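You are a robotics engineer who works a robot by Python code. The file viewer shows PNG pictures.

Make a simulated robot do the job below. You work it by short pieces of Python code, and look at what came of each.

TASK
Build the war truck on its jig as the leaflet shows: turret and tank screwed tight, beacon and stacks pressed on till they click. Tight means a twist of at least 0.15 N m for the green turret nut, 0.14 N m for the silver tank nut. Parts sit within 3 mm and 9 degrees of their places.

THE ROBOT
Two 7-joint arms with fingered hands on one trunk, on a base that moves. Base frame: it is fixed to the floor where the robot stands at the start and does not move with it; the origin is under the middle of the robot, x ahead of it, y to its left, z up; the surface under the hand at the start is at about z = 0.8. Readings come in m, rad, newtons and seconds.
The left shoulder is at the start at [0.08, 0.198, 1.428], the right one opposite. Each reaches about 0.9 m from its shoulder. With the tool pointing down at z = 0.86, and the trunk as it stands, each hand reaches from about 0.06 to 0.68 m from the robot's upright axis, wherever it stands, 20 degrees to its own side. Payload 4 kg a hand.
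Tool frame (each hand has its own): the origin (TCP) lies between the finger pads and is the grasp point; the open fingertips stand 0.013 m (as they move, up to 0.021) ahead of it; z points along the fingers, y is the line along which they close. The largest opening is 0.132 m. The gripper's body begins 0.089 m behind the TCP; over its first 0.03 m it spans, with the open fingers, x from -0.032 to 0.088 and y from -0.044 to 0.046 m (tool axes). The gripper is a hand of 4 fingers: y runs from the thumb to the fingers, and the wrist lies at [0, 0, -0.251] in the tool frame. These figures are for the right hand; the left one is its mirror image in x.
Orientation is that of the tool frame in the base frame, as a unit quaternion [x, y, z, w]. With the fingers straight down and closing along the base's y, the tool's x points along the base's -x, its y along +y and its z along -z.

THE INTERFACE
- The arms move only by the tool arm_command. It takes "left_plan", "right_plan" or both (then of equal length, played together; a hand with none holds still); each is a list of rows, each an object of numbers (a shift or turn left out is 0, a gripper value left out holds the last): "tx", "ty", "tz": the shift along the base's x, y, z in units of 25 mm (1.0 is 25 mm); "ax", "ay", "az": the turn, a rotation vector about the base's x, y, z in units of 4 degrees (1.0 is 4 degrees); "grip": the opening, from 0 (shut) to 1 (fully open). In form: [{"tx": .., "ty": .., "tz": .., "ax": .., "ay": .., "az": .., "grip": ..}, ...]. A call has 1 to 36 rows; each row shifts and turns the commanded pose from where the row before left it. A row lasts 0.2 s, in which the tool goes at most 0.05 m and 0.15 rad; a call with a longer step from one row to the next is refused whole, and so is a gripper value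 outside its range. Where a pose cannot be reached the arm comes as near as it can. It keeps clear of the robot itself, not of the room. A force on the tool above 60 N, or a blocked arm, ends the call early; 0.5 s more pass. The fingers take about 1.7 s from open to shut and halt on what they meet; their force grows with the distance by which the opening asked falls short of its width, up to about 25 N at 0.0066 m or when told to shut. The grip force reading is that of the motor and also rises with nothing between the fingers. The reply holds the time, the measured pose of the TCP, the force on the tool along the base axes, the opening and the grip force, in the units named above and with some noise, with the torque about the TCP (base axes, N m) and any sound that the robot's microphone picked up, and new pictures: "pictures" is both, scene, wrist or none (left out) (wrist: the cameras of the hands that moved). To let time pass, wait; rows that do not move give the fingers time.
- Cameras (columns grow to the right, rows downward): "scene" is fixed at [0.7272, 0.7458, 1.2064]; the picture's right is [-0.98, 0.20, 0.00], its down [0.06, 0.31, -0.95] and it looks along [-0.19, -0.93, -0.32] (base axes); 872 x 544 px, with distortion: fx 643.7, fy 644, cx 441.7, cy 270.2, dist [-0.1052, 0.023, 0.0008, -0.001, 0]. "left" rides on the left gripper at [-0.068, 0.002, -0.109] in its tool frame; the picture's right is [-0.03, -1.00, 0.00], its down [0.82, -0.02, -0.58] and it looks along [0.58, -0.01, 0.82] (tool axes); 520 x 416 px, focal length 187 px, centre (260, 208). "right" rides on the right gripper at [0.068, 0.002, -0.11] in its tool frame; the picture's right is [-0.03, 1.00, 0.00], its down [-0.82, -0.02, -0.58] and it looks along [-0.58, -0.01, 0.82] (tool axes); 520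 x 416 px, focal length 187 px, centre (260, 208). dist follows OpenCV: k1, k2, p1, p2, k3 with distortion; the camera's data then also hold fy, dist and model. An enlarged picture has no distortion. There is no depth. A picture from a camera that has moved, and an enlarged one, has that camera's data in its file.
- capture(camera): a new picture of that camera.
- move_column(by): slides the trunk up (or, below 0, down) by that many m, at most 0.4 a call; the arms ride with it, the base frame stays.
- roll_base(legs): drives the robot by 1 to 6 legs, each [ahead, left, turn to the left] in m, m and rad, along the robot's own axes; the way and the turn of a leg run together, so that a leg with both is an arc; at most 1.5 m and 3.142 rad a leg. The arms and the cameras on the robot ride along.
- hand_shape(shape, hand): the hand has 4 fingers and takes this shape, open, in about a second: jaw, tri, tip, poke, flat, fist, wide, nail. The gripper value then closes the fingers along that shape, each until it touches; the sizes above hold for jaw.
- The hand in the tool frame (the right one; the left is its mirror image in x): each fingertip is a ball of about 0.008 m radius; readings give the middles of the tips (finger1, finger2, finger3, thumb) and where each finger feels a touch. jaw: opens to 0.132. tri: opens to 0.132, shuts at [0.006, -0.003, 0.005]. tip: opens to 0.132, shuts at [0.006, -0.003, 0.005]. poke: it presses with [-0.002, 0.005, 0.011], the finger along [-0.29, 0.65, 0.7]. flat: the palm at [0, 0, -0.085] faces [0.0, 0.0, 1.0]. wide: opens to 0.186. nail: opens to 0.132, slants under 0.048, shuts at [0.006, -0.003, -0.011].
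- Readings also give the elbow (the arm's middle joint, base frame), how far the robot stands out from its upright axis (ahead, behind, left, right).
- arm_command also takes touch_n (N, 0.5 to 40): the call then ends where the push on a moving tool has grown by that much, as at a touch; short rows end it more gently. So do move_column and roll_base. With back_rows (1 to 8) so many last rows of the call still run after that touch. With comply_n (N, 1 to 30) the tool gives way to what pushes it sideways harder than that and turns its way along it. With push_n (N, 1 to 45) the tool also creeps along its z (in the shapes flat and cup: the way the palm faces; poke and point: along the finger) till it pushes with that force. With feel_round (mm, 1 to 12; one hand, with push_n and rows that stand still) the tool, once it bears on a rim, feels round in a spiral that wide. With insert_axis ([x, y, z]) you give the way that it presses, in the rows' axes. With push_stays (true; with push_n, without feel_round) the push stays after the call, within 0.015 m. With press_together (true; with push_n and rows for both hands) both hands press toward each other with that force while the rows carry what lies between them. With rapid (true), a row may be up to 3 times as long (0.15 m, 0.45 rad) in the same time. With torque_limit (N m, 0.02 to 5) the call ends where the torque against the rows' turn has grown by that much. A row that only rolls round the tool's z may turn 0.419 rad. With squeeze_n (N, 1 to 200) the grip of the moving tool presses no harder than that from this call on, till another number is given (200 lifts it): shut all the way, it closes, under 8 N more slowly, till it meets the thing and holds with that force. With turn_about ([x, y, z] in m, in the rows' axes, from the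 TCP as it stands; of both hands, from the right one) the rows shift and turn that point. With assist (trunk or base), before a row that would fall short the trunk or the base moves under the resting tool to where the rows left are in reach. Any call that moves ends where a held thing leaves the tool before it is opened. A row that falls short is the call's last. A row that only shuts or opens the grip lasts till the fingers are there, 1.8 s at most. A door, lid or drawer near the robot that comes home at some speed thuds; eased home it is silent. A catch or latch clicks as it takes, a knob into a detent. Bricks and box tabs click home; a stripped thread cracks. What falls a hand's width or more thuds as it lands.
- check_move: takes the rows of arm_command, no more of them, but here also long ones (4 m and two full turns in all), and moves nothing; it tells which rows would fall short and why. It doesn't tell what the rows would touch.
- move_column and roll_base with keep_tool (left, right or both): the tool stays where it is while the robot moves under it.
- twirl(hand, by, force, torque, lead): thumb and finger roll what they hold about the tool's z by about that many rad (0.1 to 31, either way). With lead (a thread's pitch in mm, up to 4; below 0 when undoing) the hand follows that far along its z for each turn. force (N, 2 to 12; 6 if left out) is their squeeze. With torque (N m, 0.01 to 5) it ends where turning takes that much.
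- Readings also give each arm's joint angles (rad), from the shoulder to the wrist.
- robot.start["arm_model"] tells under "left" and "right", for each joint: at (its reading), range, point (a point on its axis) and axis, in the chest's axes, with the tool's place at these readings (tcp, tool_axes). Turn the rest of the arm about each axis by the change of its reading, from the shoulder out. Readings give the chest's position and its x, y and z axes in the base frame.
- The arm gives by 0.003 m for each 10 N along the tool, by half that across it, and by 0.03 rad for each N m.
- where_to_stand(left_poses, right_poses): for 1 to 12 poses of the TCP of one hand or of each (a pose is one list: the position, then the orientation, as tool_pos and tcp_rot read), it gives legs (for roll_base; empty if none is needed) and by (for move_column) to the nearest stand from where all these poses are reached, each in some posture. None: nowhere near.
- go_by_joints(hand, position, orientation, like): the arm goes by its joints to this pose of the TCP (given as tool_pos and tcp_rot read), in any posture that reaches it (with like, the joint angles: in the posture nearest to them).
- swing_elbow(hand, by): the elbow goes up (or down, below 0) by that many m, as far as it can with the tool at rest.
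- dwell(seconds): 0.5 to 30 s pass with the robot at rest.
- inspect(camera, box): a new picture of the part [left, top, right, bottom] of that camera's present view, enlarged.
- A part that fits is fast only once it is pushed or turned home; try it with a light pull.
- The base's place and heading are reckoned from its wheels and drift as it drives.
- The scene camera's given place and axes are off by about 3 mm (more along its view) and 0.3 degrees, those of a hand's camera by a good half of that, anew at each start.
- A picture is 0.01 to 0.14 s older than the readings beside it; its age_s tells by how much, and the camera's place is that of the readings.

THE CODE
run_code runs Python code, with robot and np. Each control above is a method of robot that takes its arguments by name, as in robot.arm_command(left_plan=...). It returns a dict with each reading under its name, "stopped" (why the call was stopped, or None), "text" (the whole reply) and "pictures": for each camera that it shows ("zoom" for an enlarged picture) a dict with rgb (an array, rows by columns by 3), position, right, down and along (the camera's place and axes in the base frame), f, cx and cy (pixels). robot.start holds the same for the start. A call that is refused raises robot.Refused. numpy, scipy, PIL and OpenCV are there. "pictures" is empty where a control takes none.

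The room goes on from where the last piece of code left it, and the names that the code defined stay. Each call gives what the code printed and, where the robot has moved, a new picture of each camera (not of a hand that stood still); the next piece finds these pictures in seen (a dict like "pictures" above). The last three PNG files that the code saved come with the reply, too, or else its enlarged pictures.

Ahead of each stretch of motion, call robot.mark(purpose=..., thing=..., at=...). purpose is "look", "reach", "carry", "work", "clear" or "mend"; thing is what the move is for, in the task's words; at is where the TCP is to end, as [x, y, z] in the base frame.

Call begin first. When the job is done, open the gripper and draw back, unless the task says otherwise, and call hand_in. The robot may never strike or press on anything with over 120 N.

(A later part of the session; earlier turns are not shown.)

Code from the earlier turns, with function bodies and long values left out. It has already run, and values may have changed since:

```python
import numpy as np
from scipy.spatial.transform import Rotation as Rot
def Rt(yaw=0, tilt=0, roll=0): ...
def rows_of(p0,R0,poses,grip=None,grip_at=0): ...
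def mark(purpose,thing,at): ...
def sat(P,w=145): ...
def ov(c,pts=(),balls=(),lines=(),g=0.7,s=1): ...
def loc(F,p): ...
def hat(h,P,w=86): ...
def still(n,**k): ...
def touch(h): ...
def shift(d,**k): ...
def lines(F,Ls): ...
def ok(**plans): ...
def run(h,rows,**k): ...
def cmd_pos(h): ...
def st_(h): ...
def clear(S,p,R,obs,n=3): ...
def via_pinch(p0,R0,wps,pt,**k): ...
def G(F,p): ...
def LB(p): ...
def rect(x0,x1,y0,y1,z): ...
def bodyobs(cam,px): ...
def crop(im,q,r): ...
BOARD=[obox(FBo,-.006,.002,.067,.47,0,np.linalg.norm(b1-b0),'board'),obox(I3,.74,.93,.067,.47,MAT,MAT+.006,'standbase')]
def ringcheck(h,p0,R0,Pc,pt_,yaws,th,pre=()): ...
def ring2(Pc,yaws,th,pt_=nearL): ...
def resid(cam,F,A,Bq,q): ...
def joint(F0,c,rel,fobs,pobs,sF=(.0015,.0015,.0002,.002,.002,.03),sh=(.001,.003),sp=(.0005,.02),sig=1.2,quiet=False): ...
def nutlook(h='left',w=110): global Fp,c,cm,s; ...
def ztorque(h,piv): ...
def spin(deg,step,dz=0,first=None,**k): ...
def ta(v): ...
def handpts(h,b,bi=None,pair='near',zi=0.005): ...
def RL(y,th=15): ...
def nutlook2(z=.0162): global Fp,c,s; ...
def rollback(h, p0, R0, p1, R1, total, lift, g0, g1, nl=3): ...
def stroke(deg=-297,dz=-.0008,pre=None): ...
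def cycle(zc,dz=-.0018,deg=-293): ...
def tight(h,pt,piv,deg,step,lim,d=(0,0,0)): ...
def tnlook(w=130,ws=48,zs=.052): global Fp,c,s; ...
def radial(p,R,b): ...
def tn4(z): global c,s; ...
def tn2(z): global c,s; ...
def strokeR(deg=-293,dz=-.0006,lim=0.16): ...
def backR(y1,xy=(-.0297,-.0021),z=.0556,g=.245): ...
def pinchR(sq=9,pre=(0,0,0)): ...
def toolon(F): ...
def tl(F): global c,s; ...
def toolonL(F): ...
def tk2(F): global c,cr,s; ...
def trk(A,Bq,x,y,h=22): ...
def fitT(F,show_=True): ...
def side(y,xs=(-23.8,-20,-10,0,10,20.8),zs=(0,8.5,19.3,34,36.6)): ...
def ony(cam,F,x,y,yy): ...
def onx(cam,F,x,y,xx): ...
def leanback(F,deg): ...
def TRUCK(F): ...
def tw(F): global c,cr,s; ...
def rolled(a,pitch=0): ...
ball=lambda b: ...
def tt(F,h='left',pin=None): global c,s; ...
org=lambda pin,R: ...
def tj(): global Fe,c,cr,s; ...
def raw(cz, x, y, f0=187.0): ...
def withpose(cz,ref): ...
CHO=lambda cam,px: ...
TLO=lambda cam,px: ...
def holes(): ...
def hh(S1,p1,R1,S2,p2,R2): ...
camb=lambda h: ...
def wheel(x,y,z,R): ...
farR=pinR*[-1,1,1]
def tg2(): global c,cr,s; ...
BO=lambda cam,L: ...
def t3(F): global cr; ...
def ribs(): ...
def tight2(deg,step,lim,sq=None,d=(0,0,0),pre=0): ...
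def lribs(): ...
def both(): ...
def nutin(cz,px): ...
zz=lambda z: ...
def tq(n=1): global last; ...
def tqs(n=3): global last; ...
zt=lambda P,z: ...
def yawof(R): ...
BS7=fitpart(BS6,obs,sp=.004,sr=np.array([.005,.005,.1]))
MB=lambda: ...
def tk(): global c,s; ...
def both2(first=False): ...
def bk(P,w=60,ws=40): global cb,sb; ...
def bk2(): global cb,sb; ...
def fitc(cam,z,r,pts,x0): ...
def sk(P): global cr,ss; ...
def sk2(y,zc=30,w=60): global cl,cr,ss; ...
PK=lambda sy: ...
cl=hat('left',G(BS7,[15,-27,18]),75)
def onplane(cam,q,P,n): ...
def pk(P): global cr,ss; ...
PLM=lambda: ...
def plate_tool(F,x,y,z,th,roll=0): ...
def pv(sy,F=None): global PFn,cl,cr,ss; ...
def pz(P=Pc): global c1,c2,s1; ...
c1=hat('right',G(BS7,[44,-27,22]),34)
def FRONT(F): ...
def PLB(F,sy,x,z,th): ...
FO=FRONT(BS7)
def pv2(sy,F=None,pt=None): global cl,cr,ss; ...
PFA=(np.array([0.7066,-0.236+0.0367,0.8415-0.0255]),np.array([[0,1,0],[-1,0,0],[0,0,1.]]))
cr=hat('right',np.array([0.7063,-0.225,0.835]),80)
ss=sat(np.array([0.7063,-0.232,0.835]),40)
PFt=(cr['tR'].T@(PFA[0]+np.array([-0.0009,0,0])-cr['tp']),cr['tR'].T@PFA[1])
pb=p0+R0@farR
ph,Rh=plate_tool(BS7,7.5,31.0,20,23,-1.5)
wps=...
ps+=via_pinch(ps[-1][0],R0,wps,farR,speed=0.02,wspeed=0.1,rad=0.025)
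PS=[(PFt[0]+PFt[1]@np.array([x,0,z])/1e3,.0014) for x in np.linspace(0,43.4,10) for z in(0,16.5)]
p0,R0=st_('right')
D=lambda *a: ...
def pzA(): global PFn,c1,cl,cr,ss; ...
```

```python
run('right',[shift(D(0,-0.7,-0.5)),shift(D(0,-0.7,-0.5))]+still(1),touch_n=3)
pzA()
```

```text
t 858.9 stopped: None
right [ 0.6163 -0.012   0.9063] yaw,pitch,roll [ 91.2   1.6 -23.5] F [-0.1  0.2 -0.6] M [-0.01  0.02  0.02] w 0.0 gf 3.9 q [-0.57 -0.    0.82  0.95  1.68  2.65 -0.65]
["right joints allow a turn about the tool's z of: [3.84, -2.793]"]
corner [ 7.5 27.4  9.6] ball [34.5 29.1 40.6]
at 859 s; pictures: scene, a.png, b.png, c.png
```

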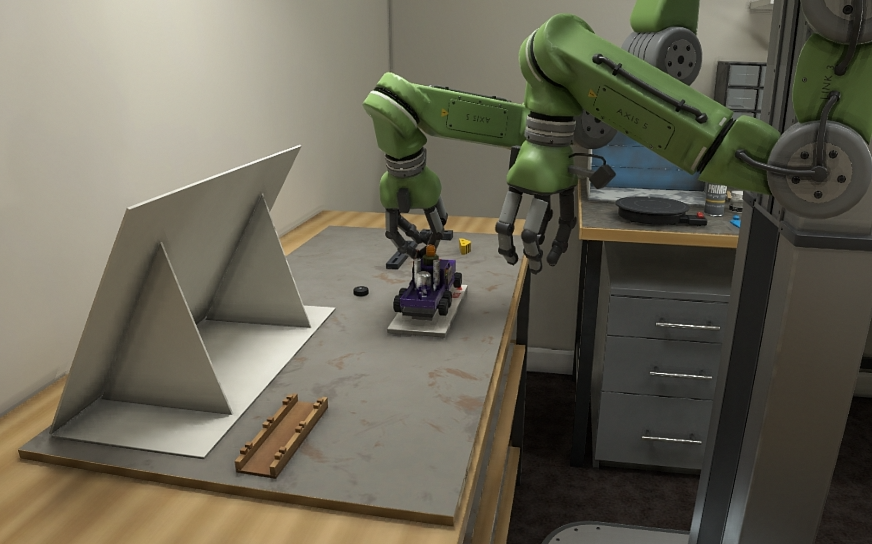

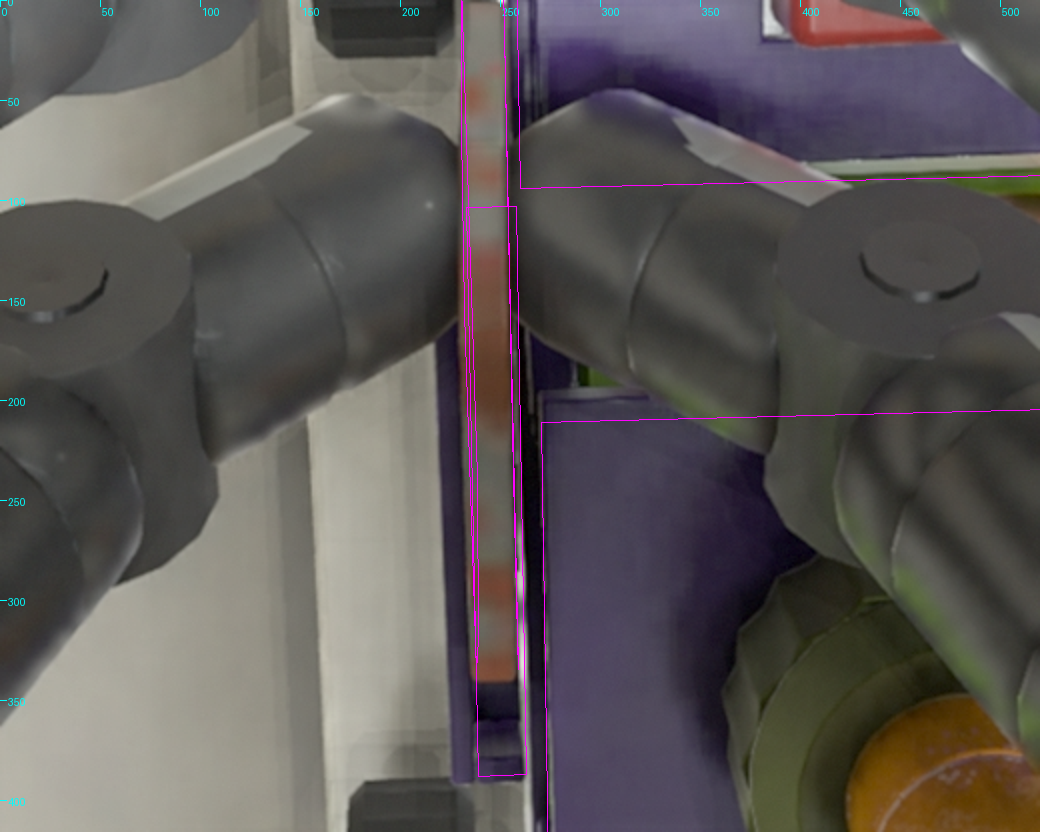

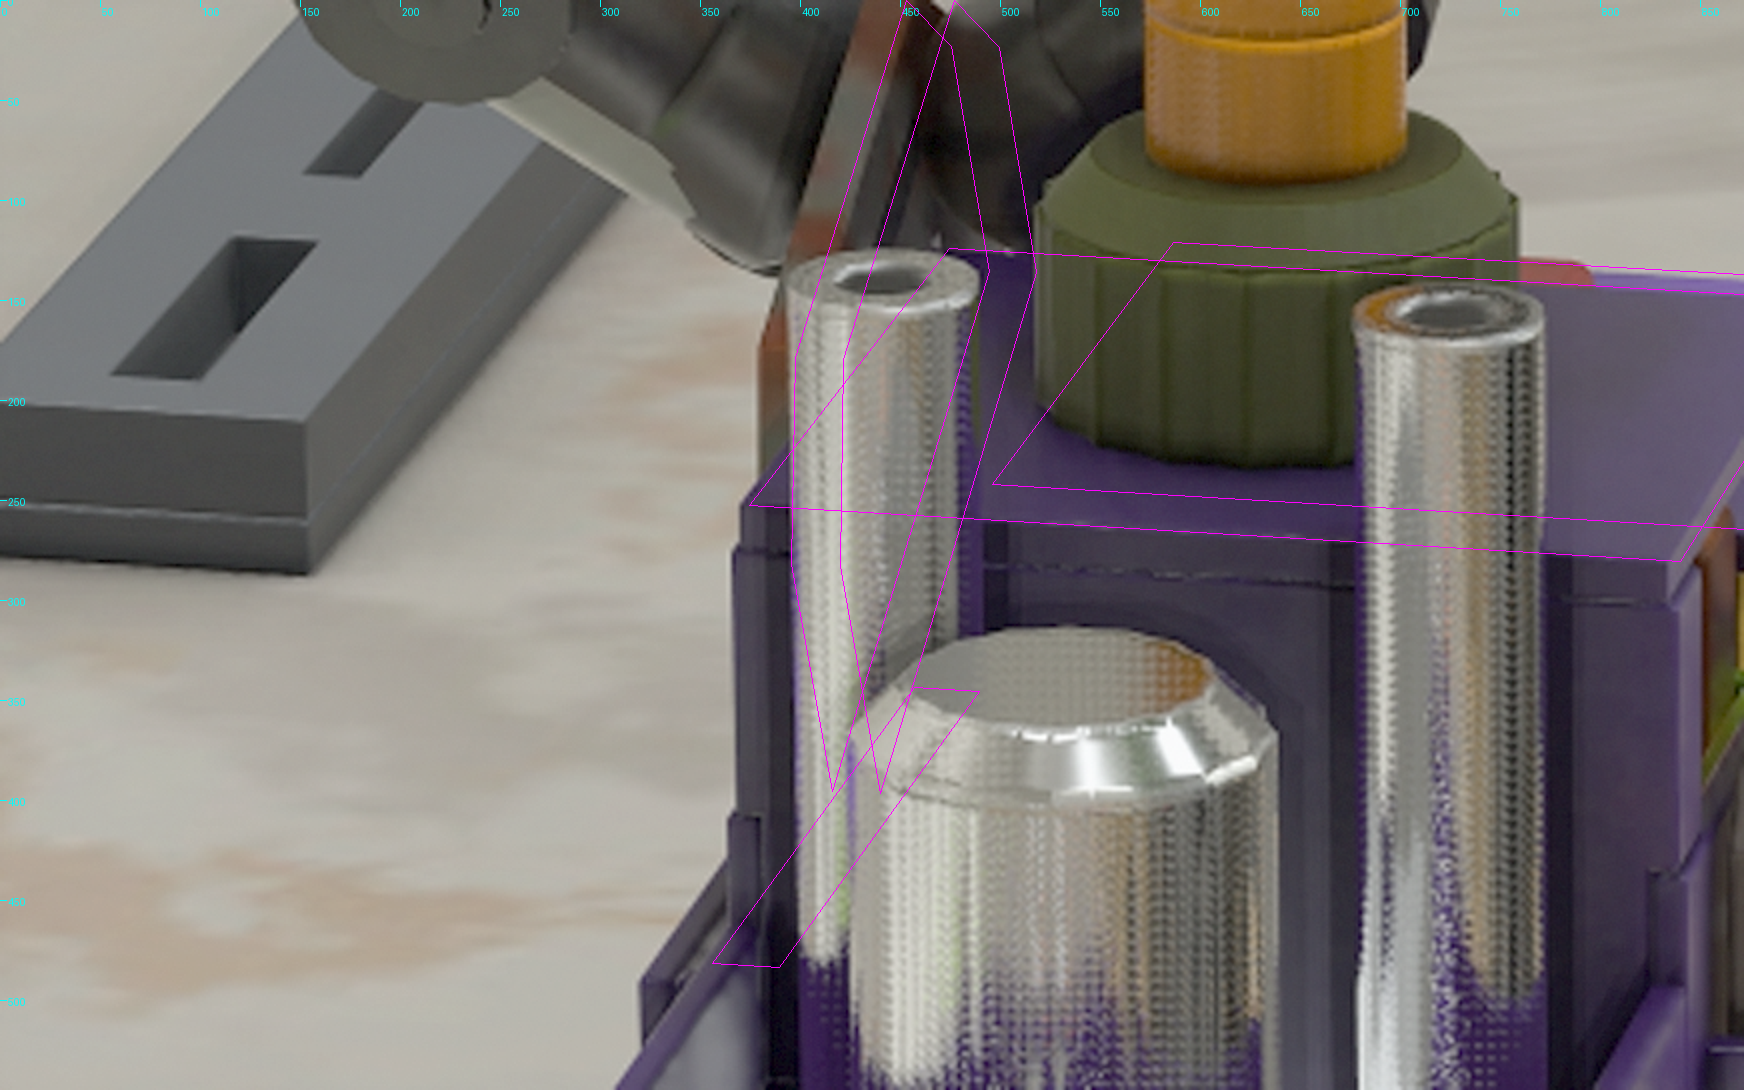

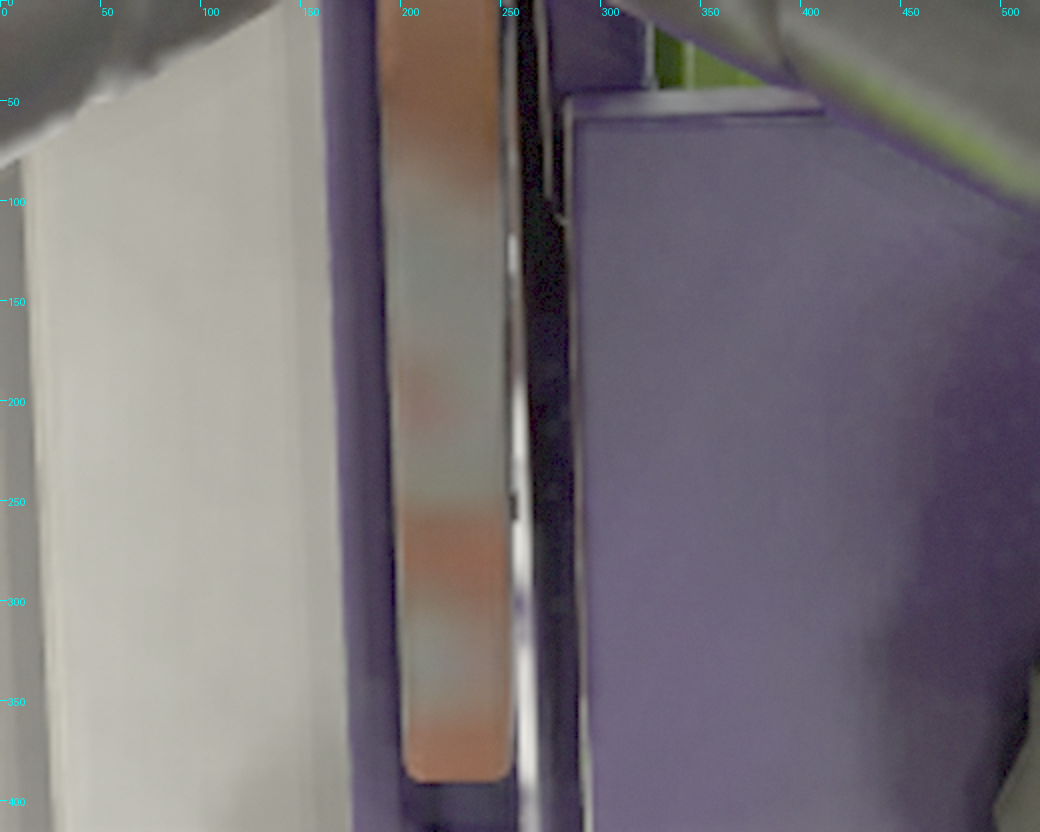

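```python
run('right',[shift(D(0.1,0,-1.5)) for _ in range(3)]+still(1),touch_n=3)
pzA();print(loc(BS7,cmd_pos('right')+cr['tR']@farR)*1000)
cl=hat('left',G(BS7,[22,27,36]),50);ov(cl,s=2,g=.6,lines=lines(PFn,PLM())).save('b.png')
```

```text
t 859.9 stopped: None
right [ 0.6157 -0.0125  0.9015] yaw,pitch,roll [ 91.2   1.6 -23.5] F [0.2 0.2 0.7] M [0.01 0.03 0.03] w 0.0 gf 4.6 q [-0.57 -0.    0.8   0.96  1.7   2.63 -0.64]
["right joints allow a turn about the tool's z of: [3.84, -2.793]"]
corner [ 8.2 26.5  4.8] ball [35.2 28.1 35.9]
[35.1289 28.8571 36.4649]
at 860 s; pictures: scene, right, a.png, c.png, b.png
```

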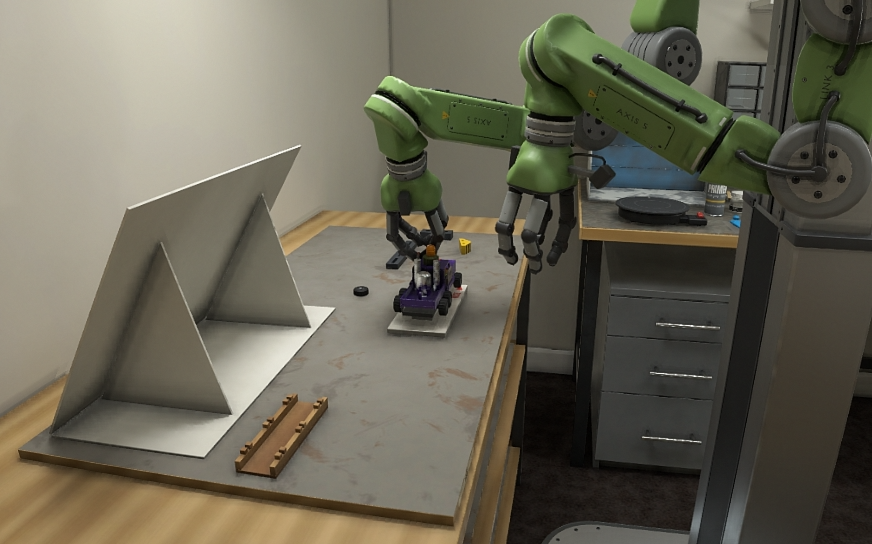

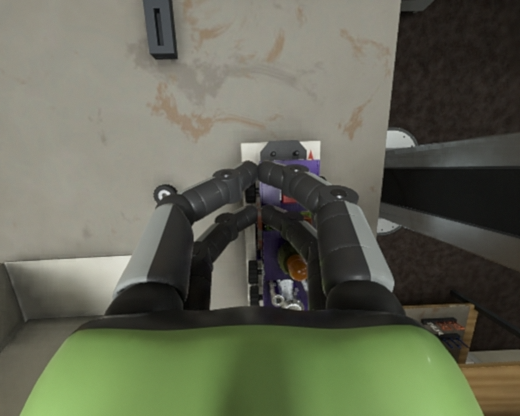

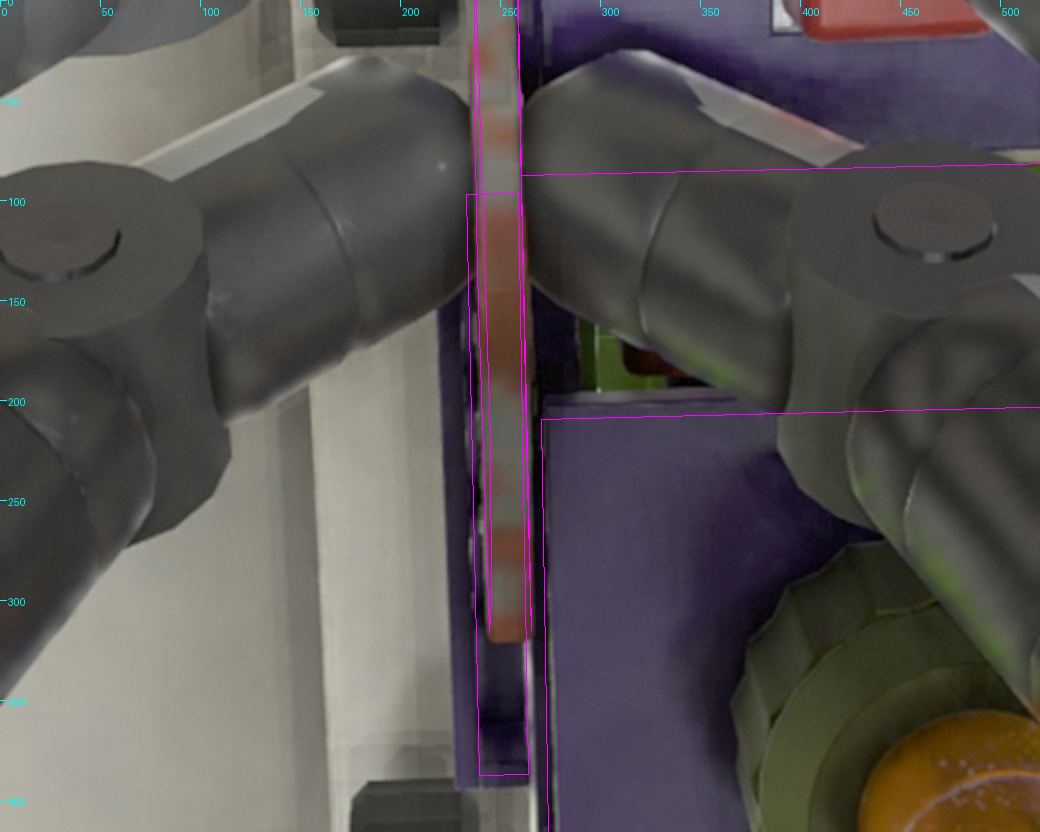

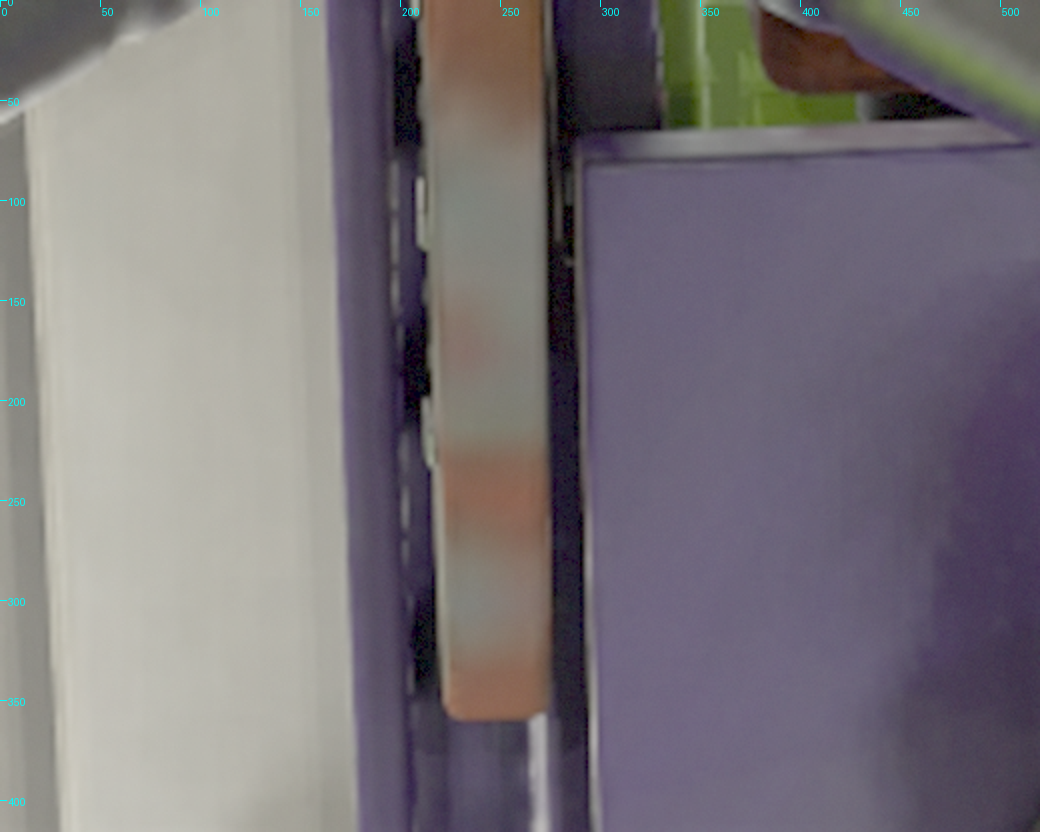

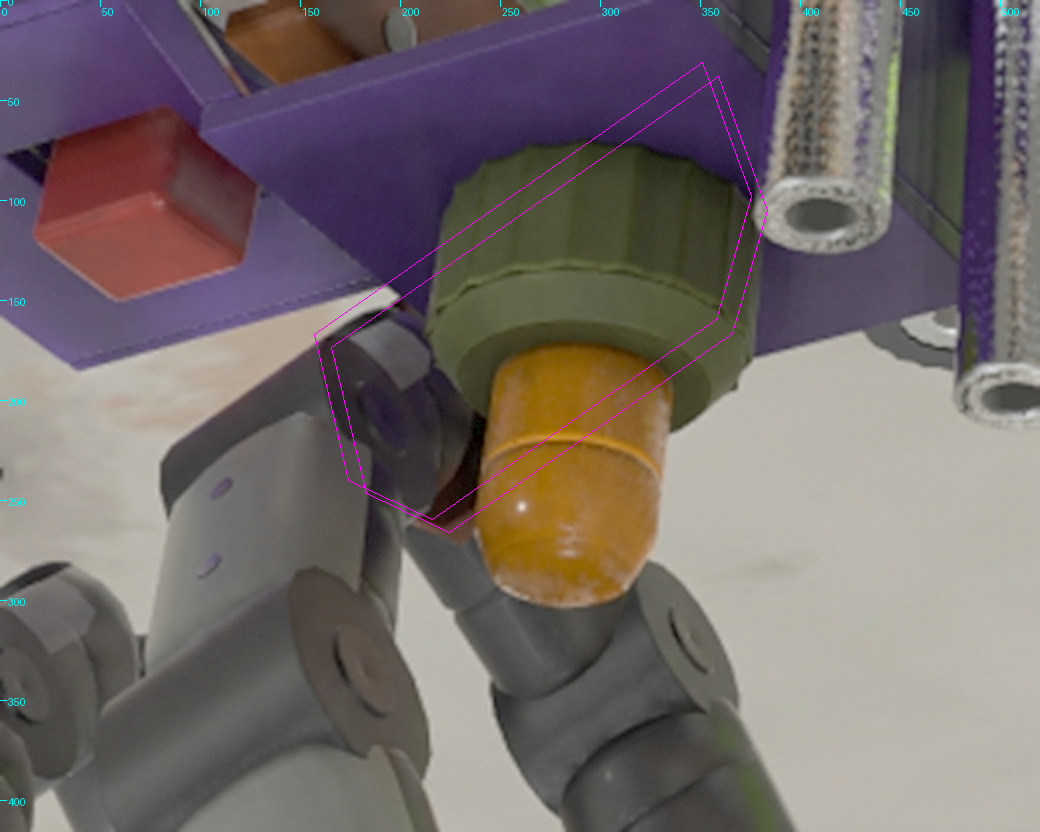

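```python
run('right',[shift(D(0.1,0.35,-1.45)) for _ in range(3)]+still(1),touch_n=3)
pzA();print(loc(BS7,cmd_pos('right')+cr['tR']@farR)*1000)
```

```text
t 861.1 stopped: None
right [ 0.6168 -0.0134  0.8964] yaw,pitch,roll [ 91.2   1.6 -23.5] F [-0.1  0.9  0.5] M [-0.02 -0.01  0.03] w 0.0 gf 4.1 q [-0.57  0.01  0.77  0.97  1.71  2.61 -0.62]
["right joints allow a turn about the tool's z of: [3.84, -2.793]"]
corner [ 8.1 28.1  0.4] ball [35.1 29.8 31.4]
[35.3941 29.9053 31.8939]
at 861 s; pictures: scene, right, a.png, b.png, c.png
```

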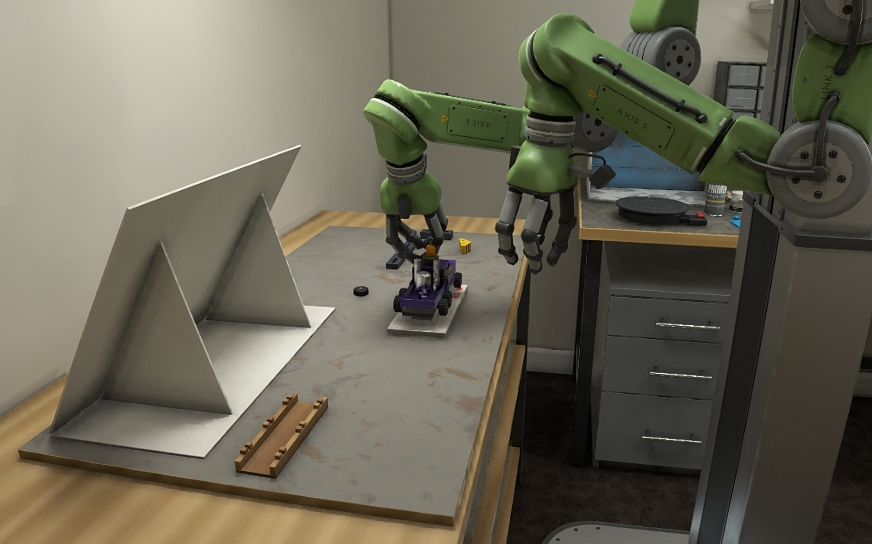

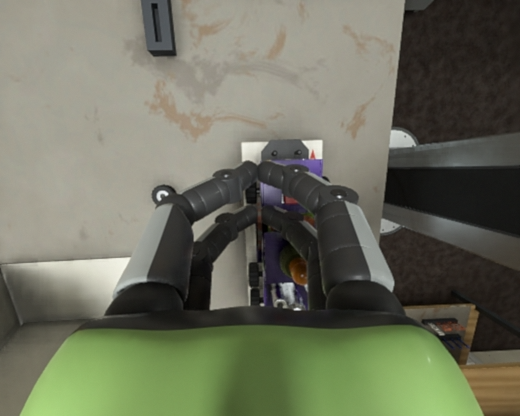

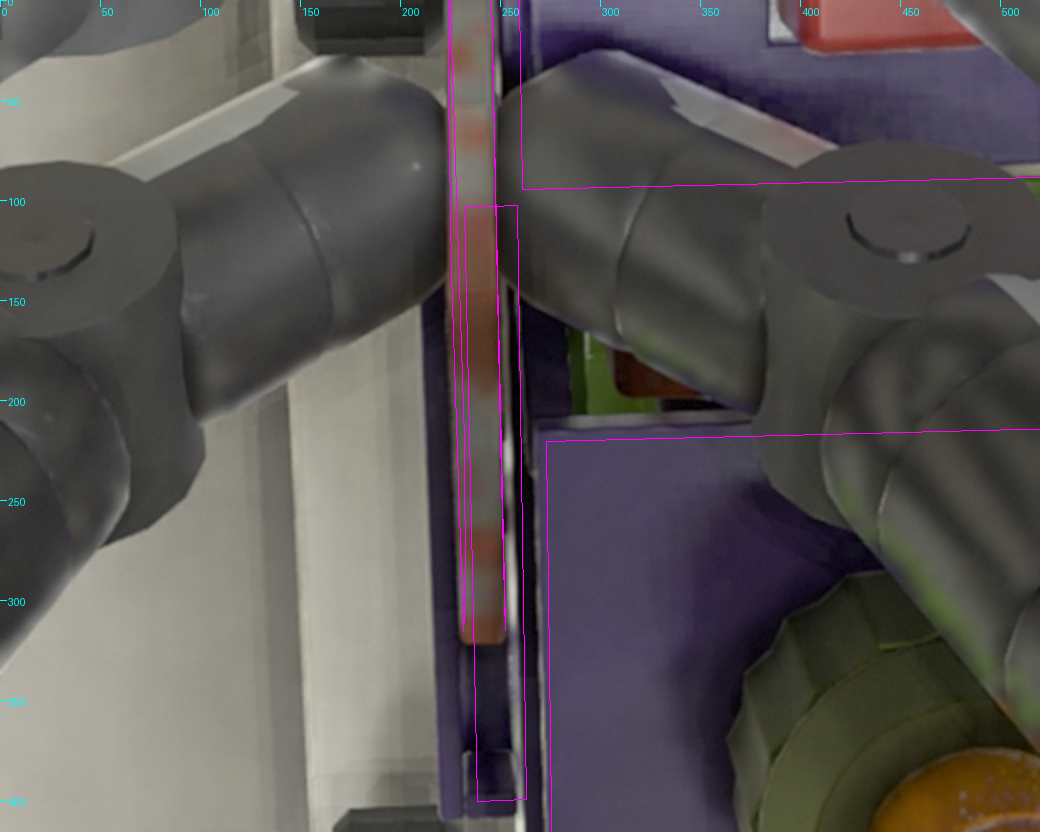

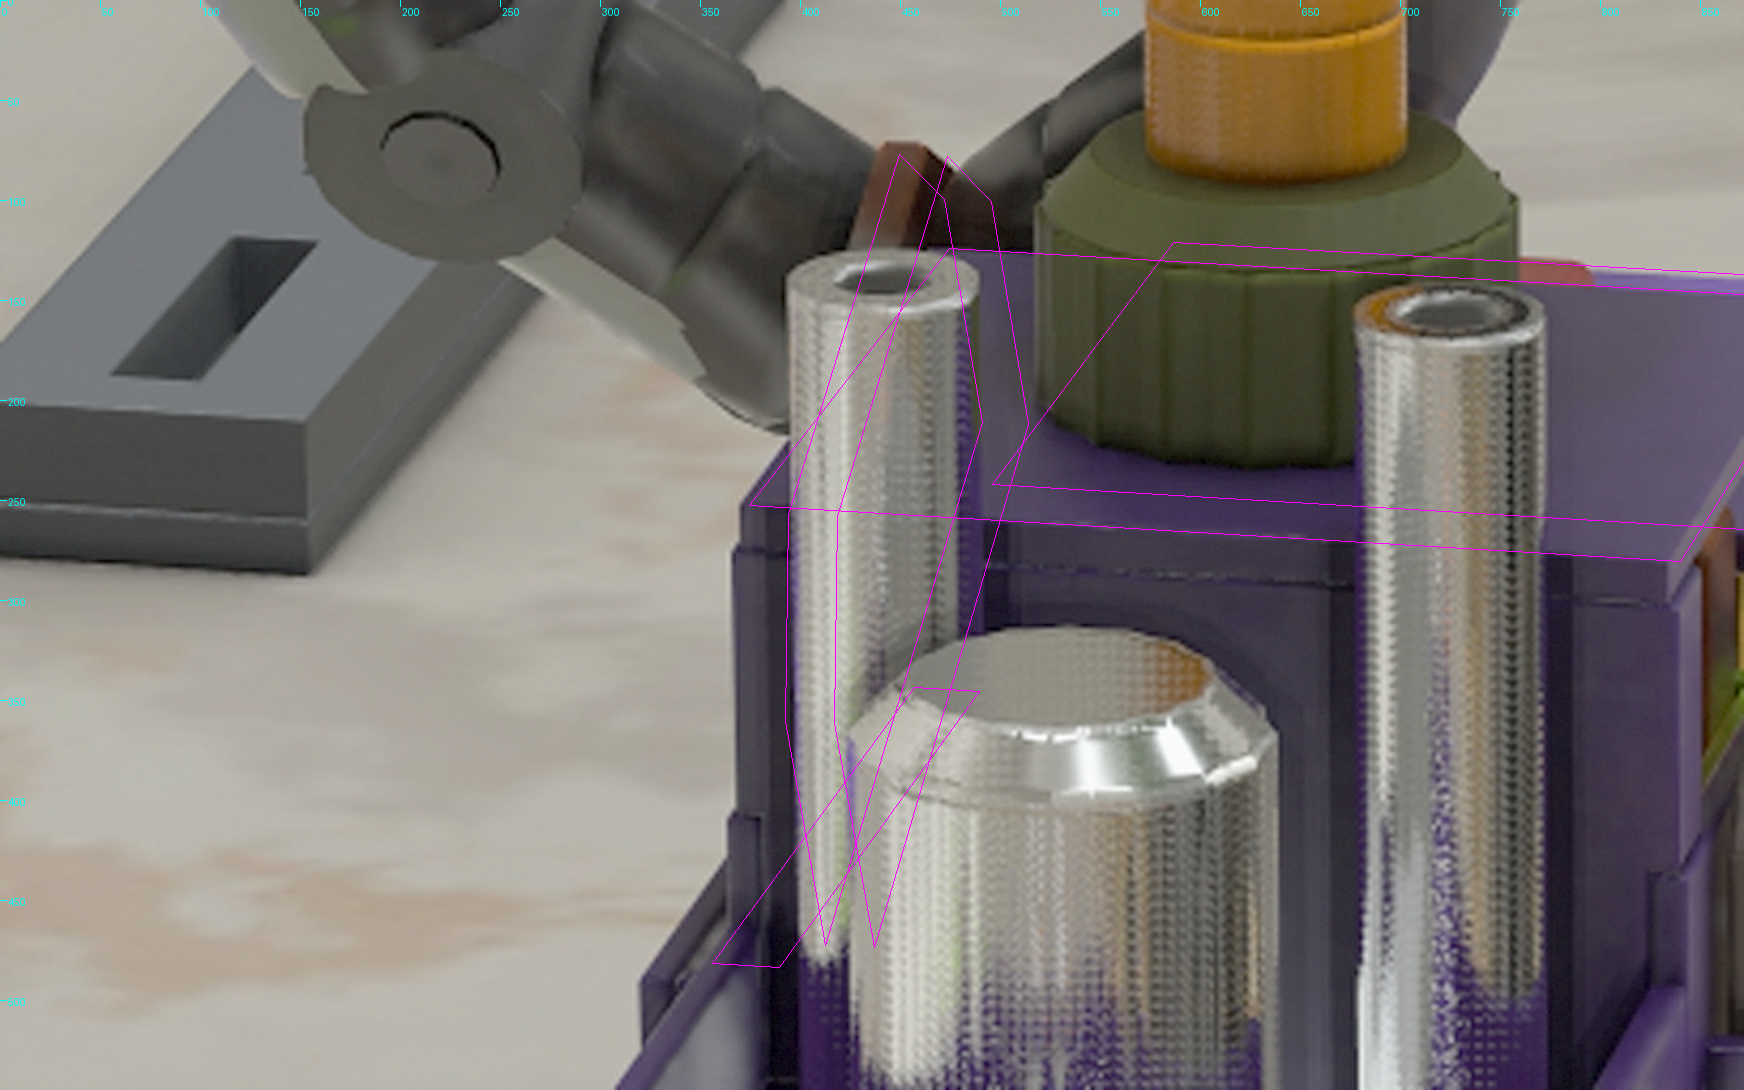

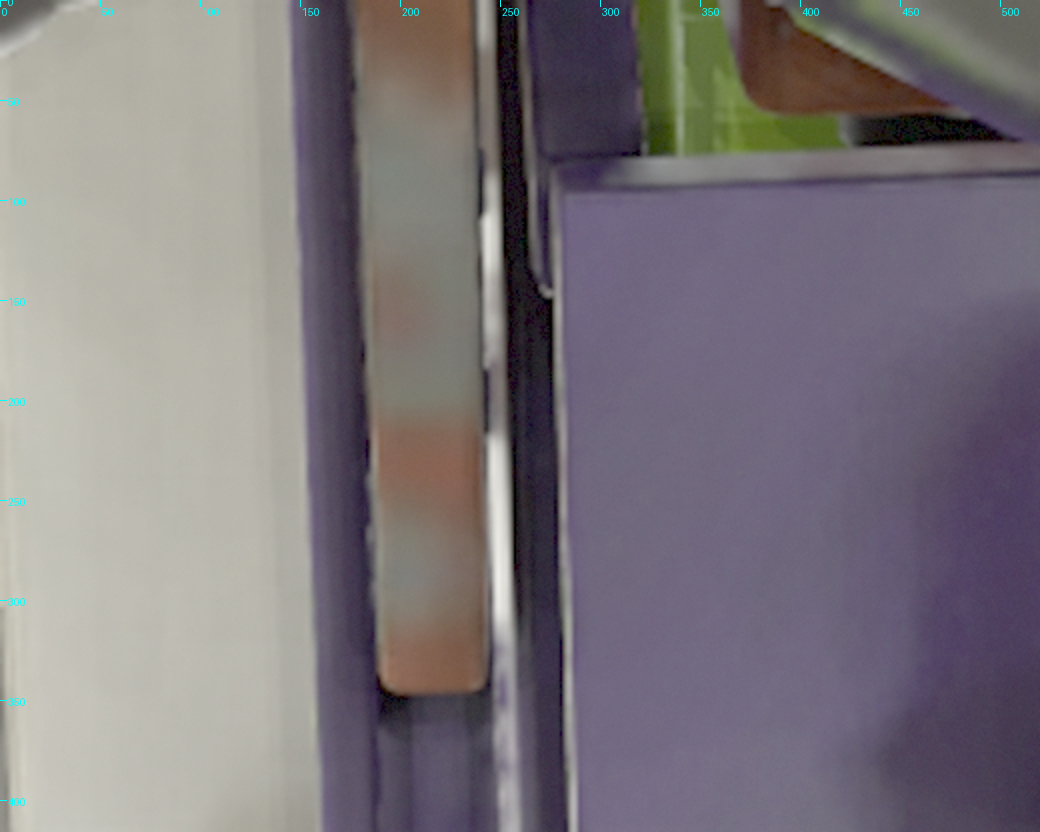

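```python
p0,R0=st_('right');pb=p0+R0@farR
inbA=np.array([-0.018,0.008,0.005])
Rp=Rt(151.0);pp=G(BS7,[58,34.5,28.5])-Rp@inbA
wps=[(pb+D(5,0,5),R0),(G(BS7,[58,29.5,41]),R0),(pp+Rp@farR+D(6,0,7),Rot.from_rotvec(Rot.from_matrix(Rp@R0.T).as_rotvec()*0.7).as_matrix()@R0),(pp+Rp@farR,Rp)]
ps=via_pinch(p0,R0,wps,farR,speed=0.007,wspeed=0.10,rad=0.006)
BS8=(G(BS7,[0,0.9,0]),BS7[1]);FO=FRONT(BS8);PB=PLB(BS8,1,8.8,0.8,22)
BL=BOARD if isinstance(BOARD,list) else [BOARD]
for i,(p,R) in enumerate(ps):
    b=.0125 if i<10 else .008
    print(i,(loc(BS7,p+R@farR)*1000).round(1),clear(handpts('right',b),p,R,FO,1),clear(handpts('right',b),p,R,PB,1),clear(handpts('right',b)+camb('right'),p,R,BL,1))
rows=rows_of(p0,R0,ps,grip=0.0,grip_at=8)
print(ok(right_plan=rows))
mark('clear','armour plate',ps[4][0])
run('right',still(1,grip=0.0085/0.132)+still(1))
pzA()
```

```text
0 [36.8 29.9 33.3] [(np.float64(3.9), 'engine', [-15.0, 19.0, 11.0])] [(np.float64(1.4), 'plate', [-18.0, 12.0, 5.0])] [(np.float64(119.5), 'board', [0.0, 0.0, -203.0])]
1 [40.3 29.9 36.3] [(np.float64(4.9), 'engine', [-21.0, 19.0, 11.0])] [(np.float64(1.8), 'plate', [-18.0, 12.0, 5.0])] [(np.float64(119.8), 'board', [0.0, 0.0, -179.0])]
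2 [46.5 29.8 38.3] [(np.float64(5.7), 'engine', [-21.0, 19.0, 11.0])] [(np.float64(4.0), 'plate', [-18.0, 12.0, 5.0])] [(np.float64(120.6), 'board', [0.0, 0.0, -203.0])]
3 [52.9 29.6 39.8] [(np.float64(6.9), 'engine', [-21.0, 19.0, 11.0])] [(np.float64(8.0), 'plate', [-18.0, 12.0, 5.0])] [(np.float64(121.5), 'board', [0.0, 0.0, -203.0])]
4 [55.  29.8 40.2] [(np.float64(7.5), 'engine', [-21.0, 19.0, 11.0])] [(np.float64(10.2), 'plate', [-18.0, -12.0, 5.0])] [(np.float64(124.7), 'board', [0.0, 0.0, -179.0])]
5 [56.5 30.5 40.1] [(np.float64(8.2), 'engine', [-21.0, 19.0, 11.0])] [(np.float64(10.8), 'plate', [-18.0, -12.0, 5.0])] [(np.float64(127.0), 'board', [0.0, 0.0, -179.0])]
6 [57.3 31.8 39.5] [(np.float64(9.4), 'engine', [-21.0, 19.0, 11.0])] [(np.float64(11.1), 'plate', [-18.0, -12.0, 5.0])] [(np.float64(128.4), 'board', [0.0, 0.0, -179.0])]
7 [57.5 33.5 38.5] [(np.float64(10.1), 'sides', [-21.0, 14.0, 13.0])] [(np.float64(11.4), 'plate', [-18.0, -12.0, 5.0])] [(np.float64(128.9), 'board', [0.0, 0.0, -179.0])]
8 [57.4 34.9 37.7] [(np.float64(9.4), 'sides', [-21.0, 14.0, 13.0])] [(np.float64(11.4), 'plate', [-18.0, -12.0, 5.0])] [(np.float64(129.3), 'board', [0.0, 0.0, -179.0])]
9 [57.1 36.1 36.8] [(np.float64(8.4), 'sides', [-21.0, 14.0, 13.0])] [(np.float64(11.2), 'plate', [-18.0, -12.0, 5.0])] [(np.float64(129.6), 'board', [0.0, 0.0, -179.0])]
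10 [56.6 37.  35.8] [(np.float64(7.4), 'sides', [-21.0, 9.0, 13.0])] [(np.float64(8.9), 'plate', [-18.0, -8.0, 5.0])] [(np.float64(129.7), 'board', [0.0, 0.0, -179.0])]
11 [56.  37.7 34.7] [(np.float64(6.6), 'sides', [-21.0, 9.0, 13.0])] [(np.float64(8.3), 'plate', [-18.0, -8.0, 5.0])] [(np.float64(129.7), 'board', [0.0, 0.0, -179.0])]
12 [55.2 38.2 33.5] [(np.float64(5.9), 'sides', [-21.0, 9.0, 13.0])] [(np.float64(7.5), 'plate', [-18.0, -8.0, 5.0])] [(np.float64(129.5), 'board', [0.0, 0.0, -179.0])]
13 [54.2 38.4 32.3] [(np.float64(5.1), 'sides', [-21.0, 9.0, 13.0])] [(np.float64(6.6), 'plate', [-18.0, -8.0, 5.0])] [(np.float64(126.6), 'board', [67.0, -41.0, -114.0])]
14 [52.7 38.4 30.5] [(np.float64(4.1), 'sides', [-21.0, 14.0, 11.0])] [(np.float64(5.4), 'plate', [-18.0, -8.0, 5.0])] [(np.float64(121.5), 'board', [83.0, -41.0, -114.0])]
15 [51.5 38.4 29.1] [(np.float64(3.0), 'sides', [-21.0, 14.0, 11.0])] [(np.float64(4.8), 'plate', [-18.0, -8.0, 5.0])] [(np.float64(117.2), 'board', [83.0, -41.0, -114.0])]
16 [51.  38.4 28.6] [(np.float64(2.6), 'sides', [-21.0, 14.0, 11.0])] [(np.float64(4.7), 'plate', [-18.0, -8.0, 5.0])] [(np.float64(115.5), 'board', [83.0, -41.0, -114.0])]
True
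t 862.2 stopped: None
right [ 0.617  -0.0133  0.8966] yaw,pitch,roll [ 91.2   1.6 -23.5] F [0.2 0.1 1.1] M [-0.02 -0.01  0.01] w 0.0089 gf 0.0 q [-0.57  0.01  0.77  0.97  1.71  2.61 -0.62]
["right joints allow a turn about the tool's z of: [3.84, -2.793]"]
corner [ 8.  28.3  0.7] ball [35.  29.9 31.7]
at 862 s; pictures: scene, right, a.png, b.png, c.png
```

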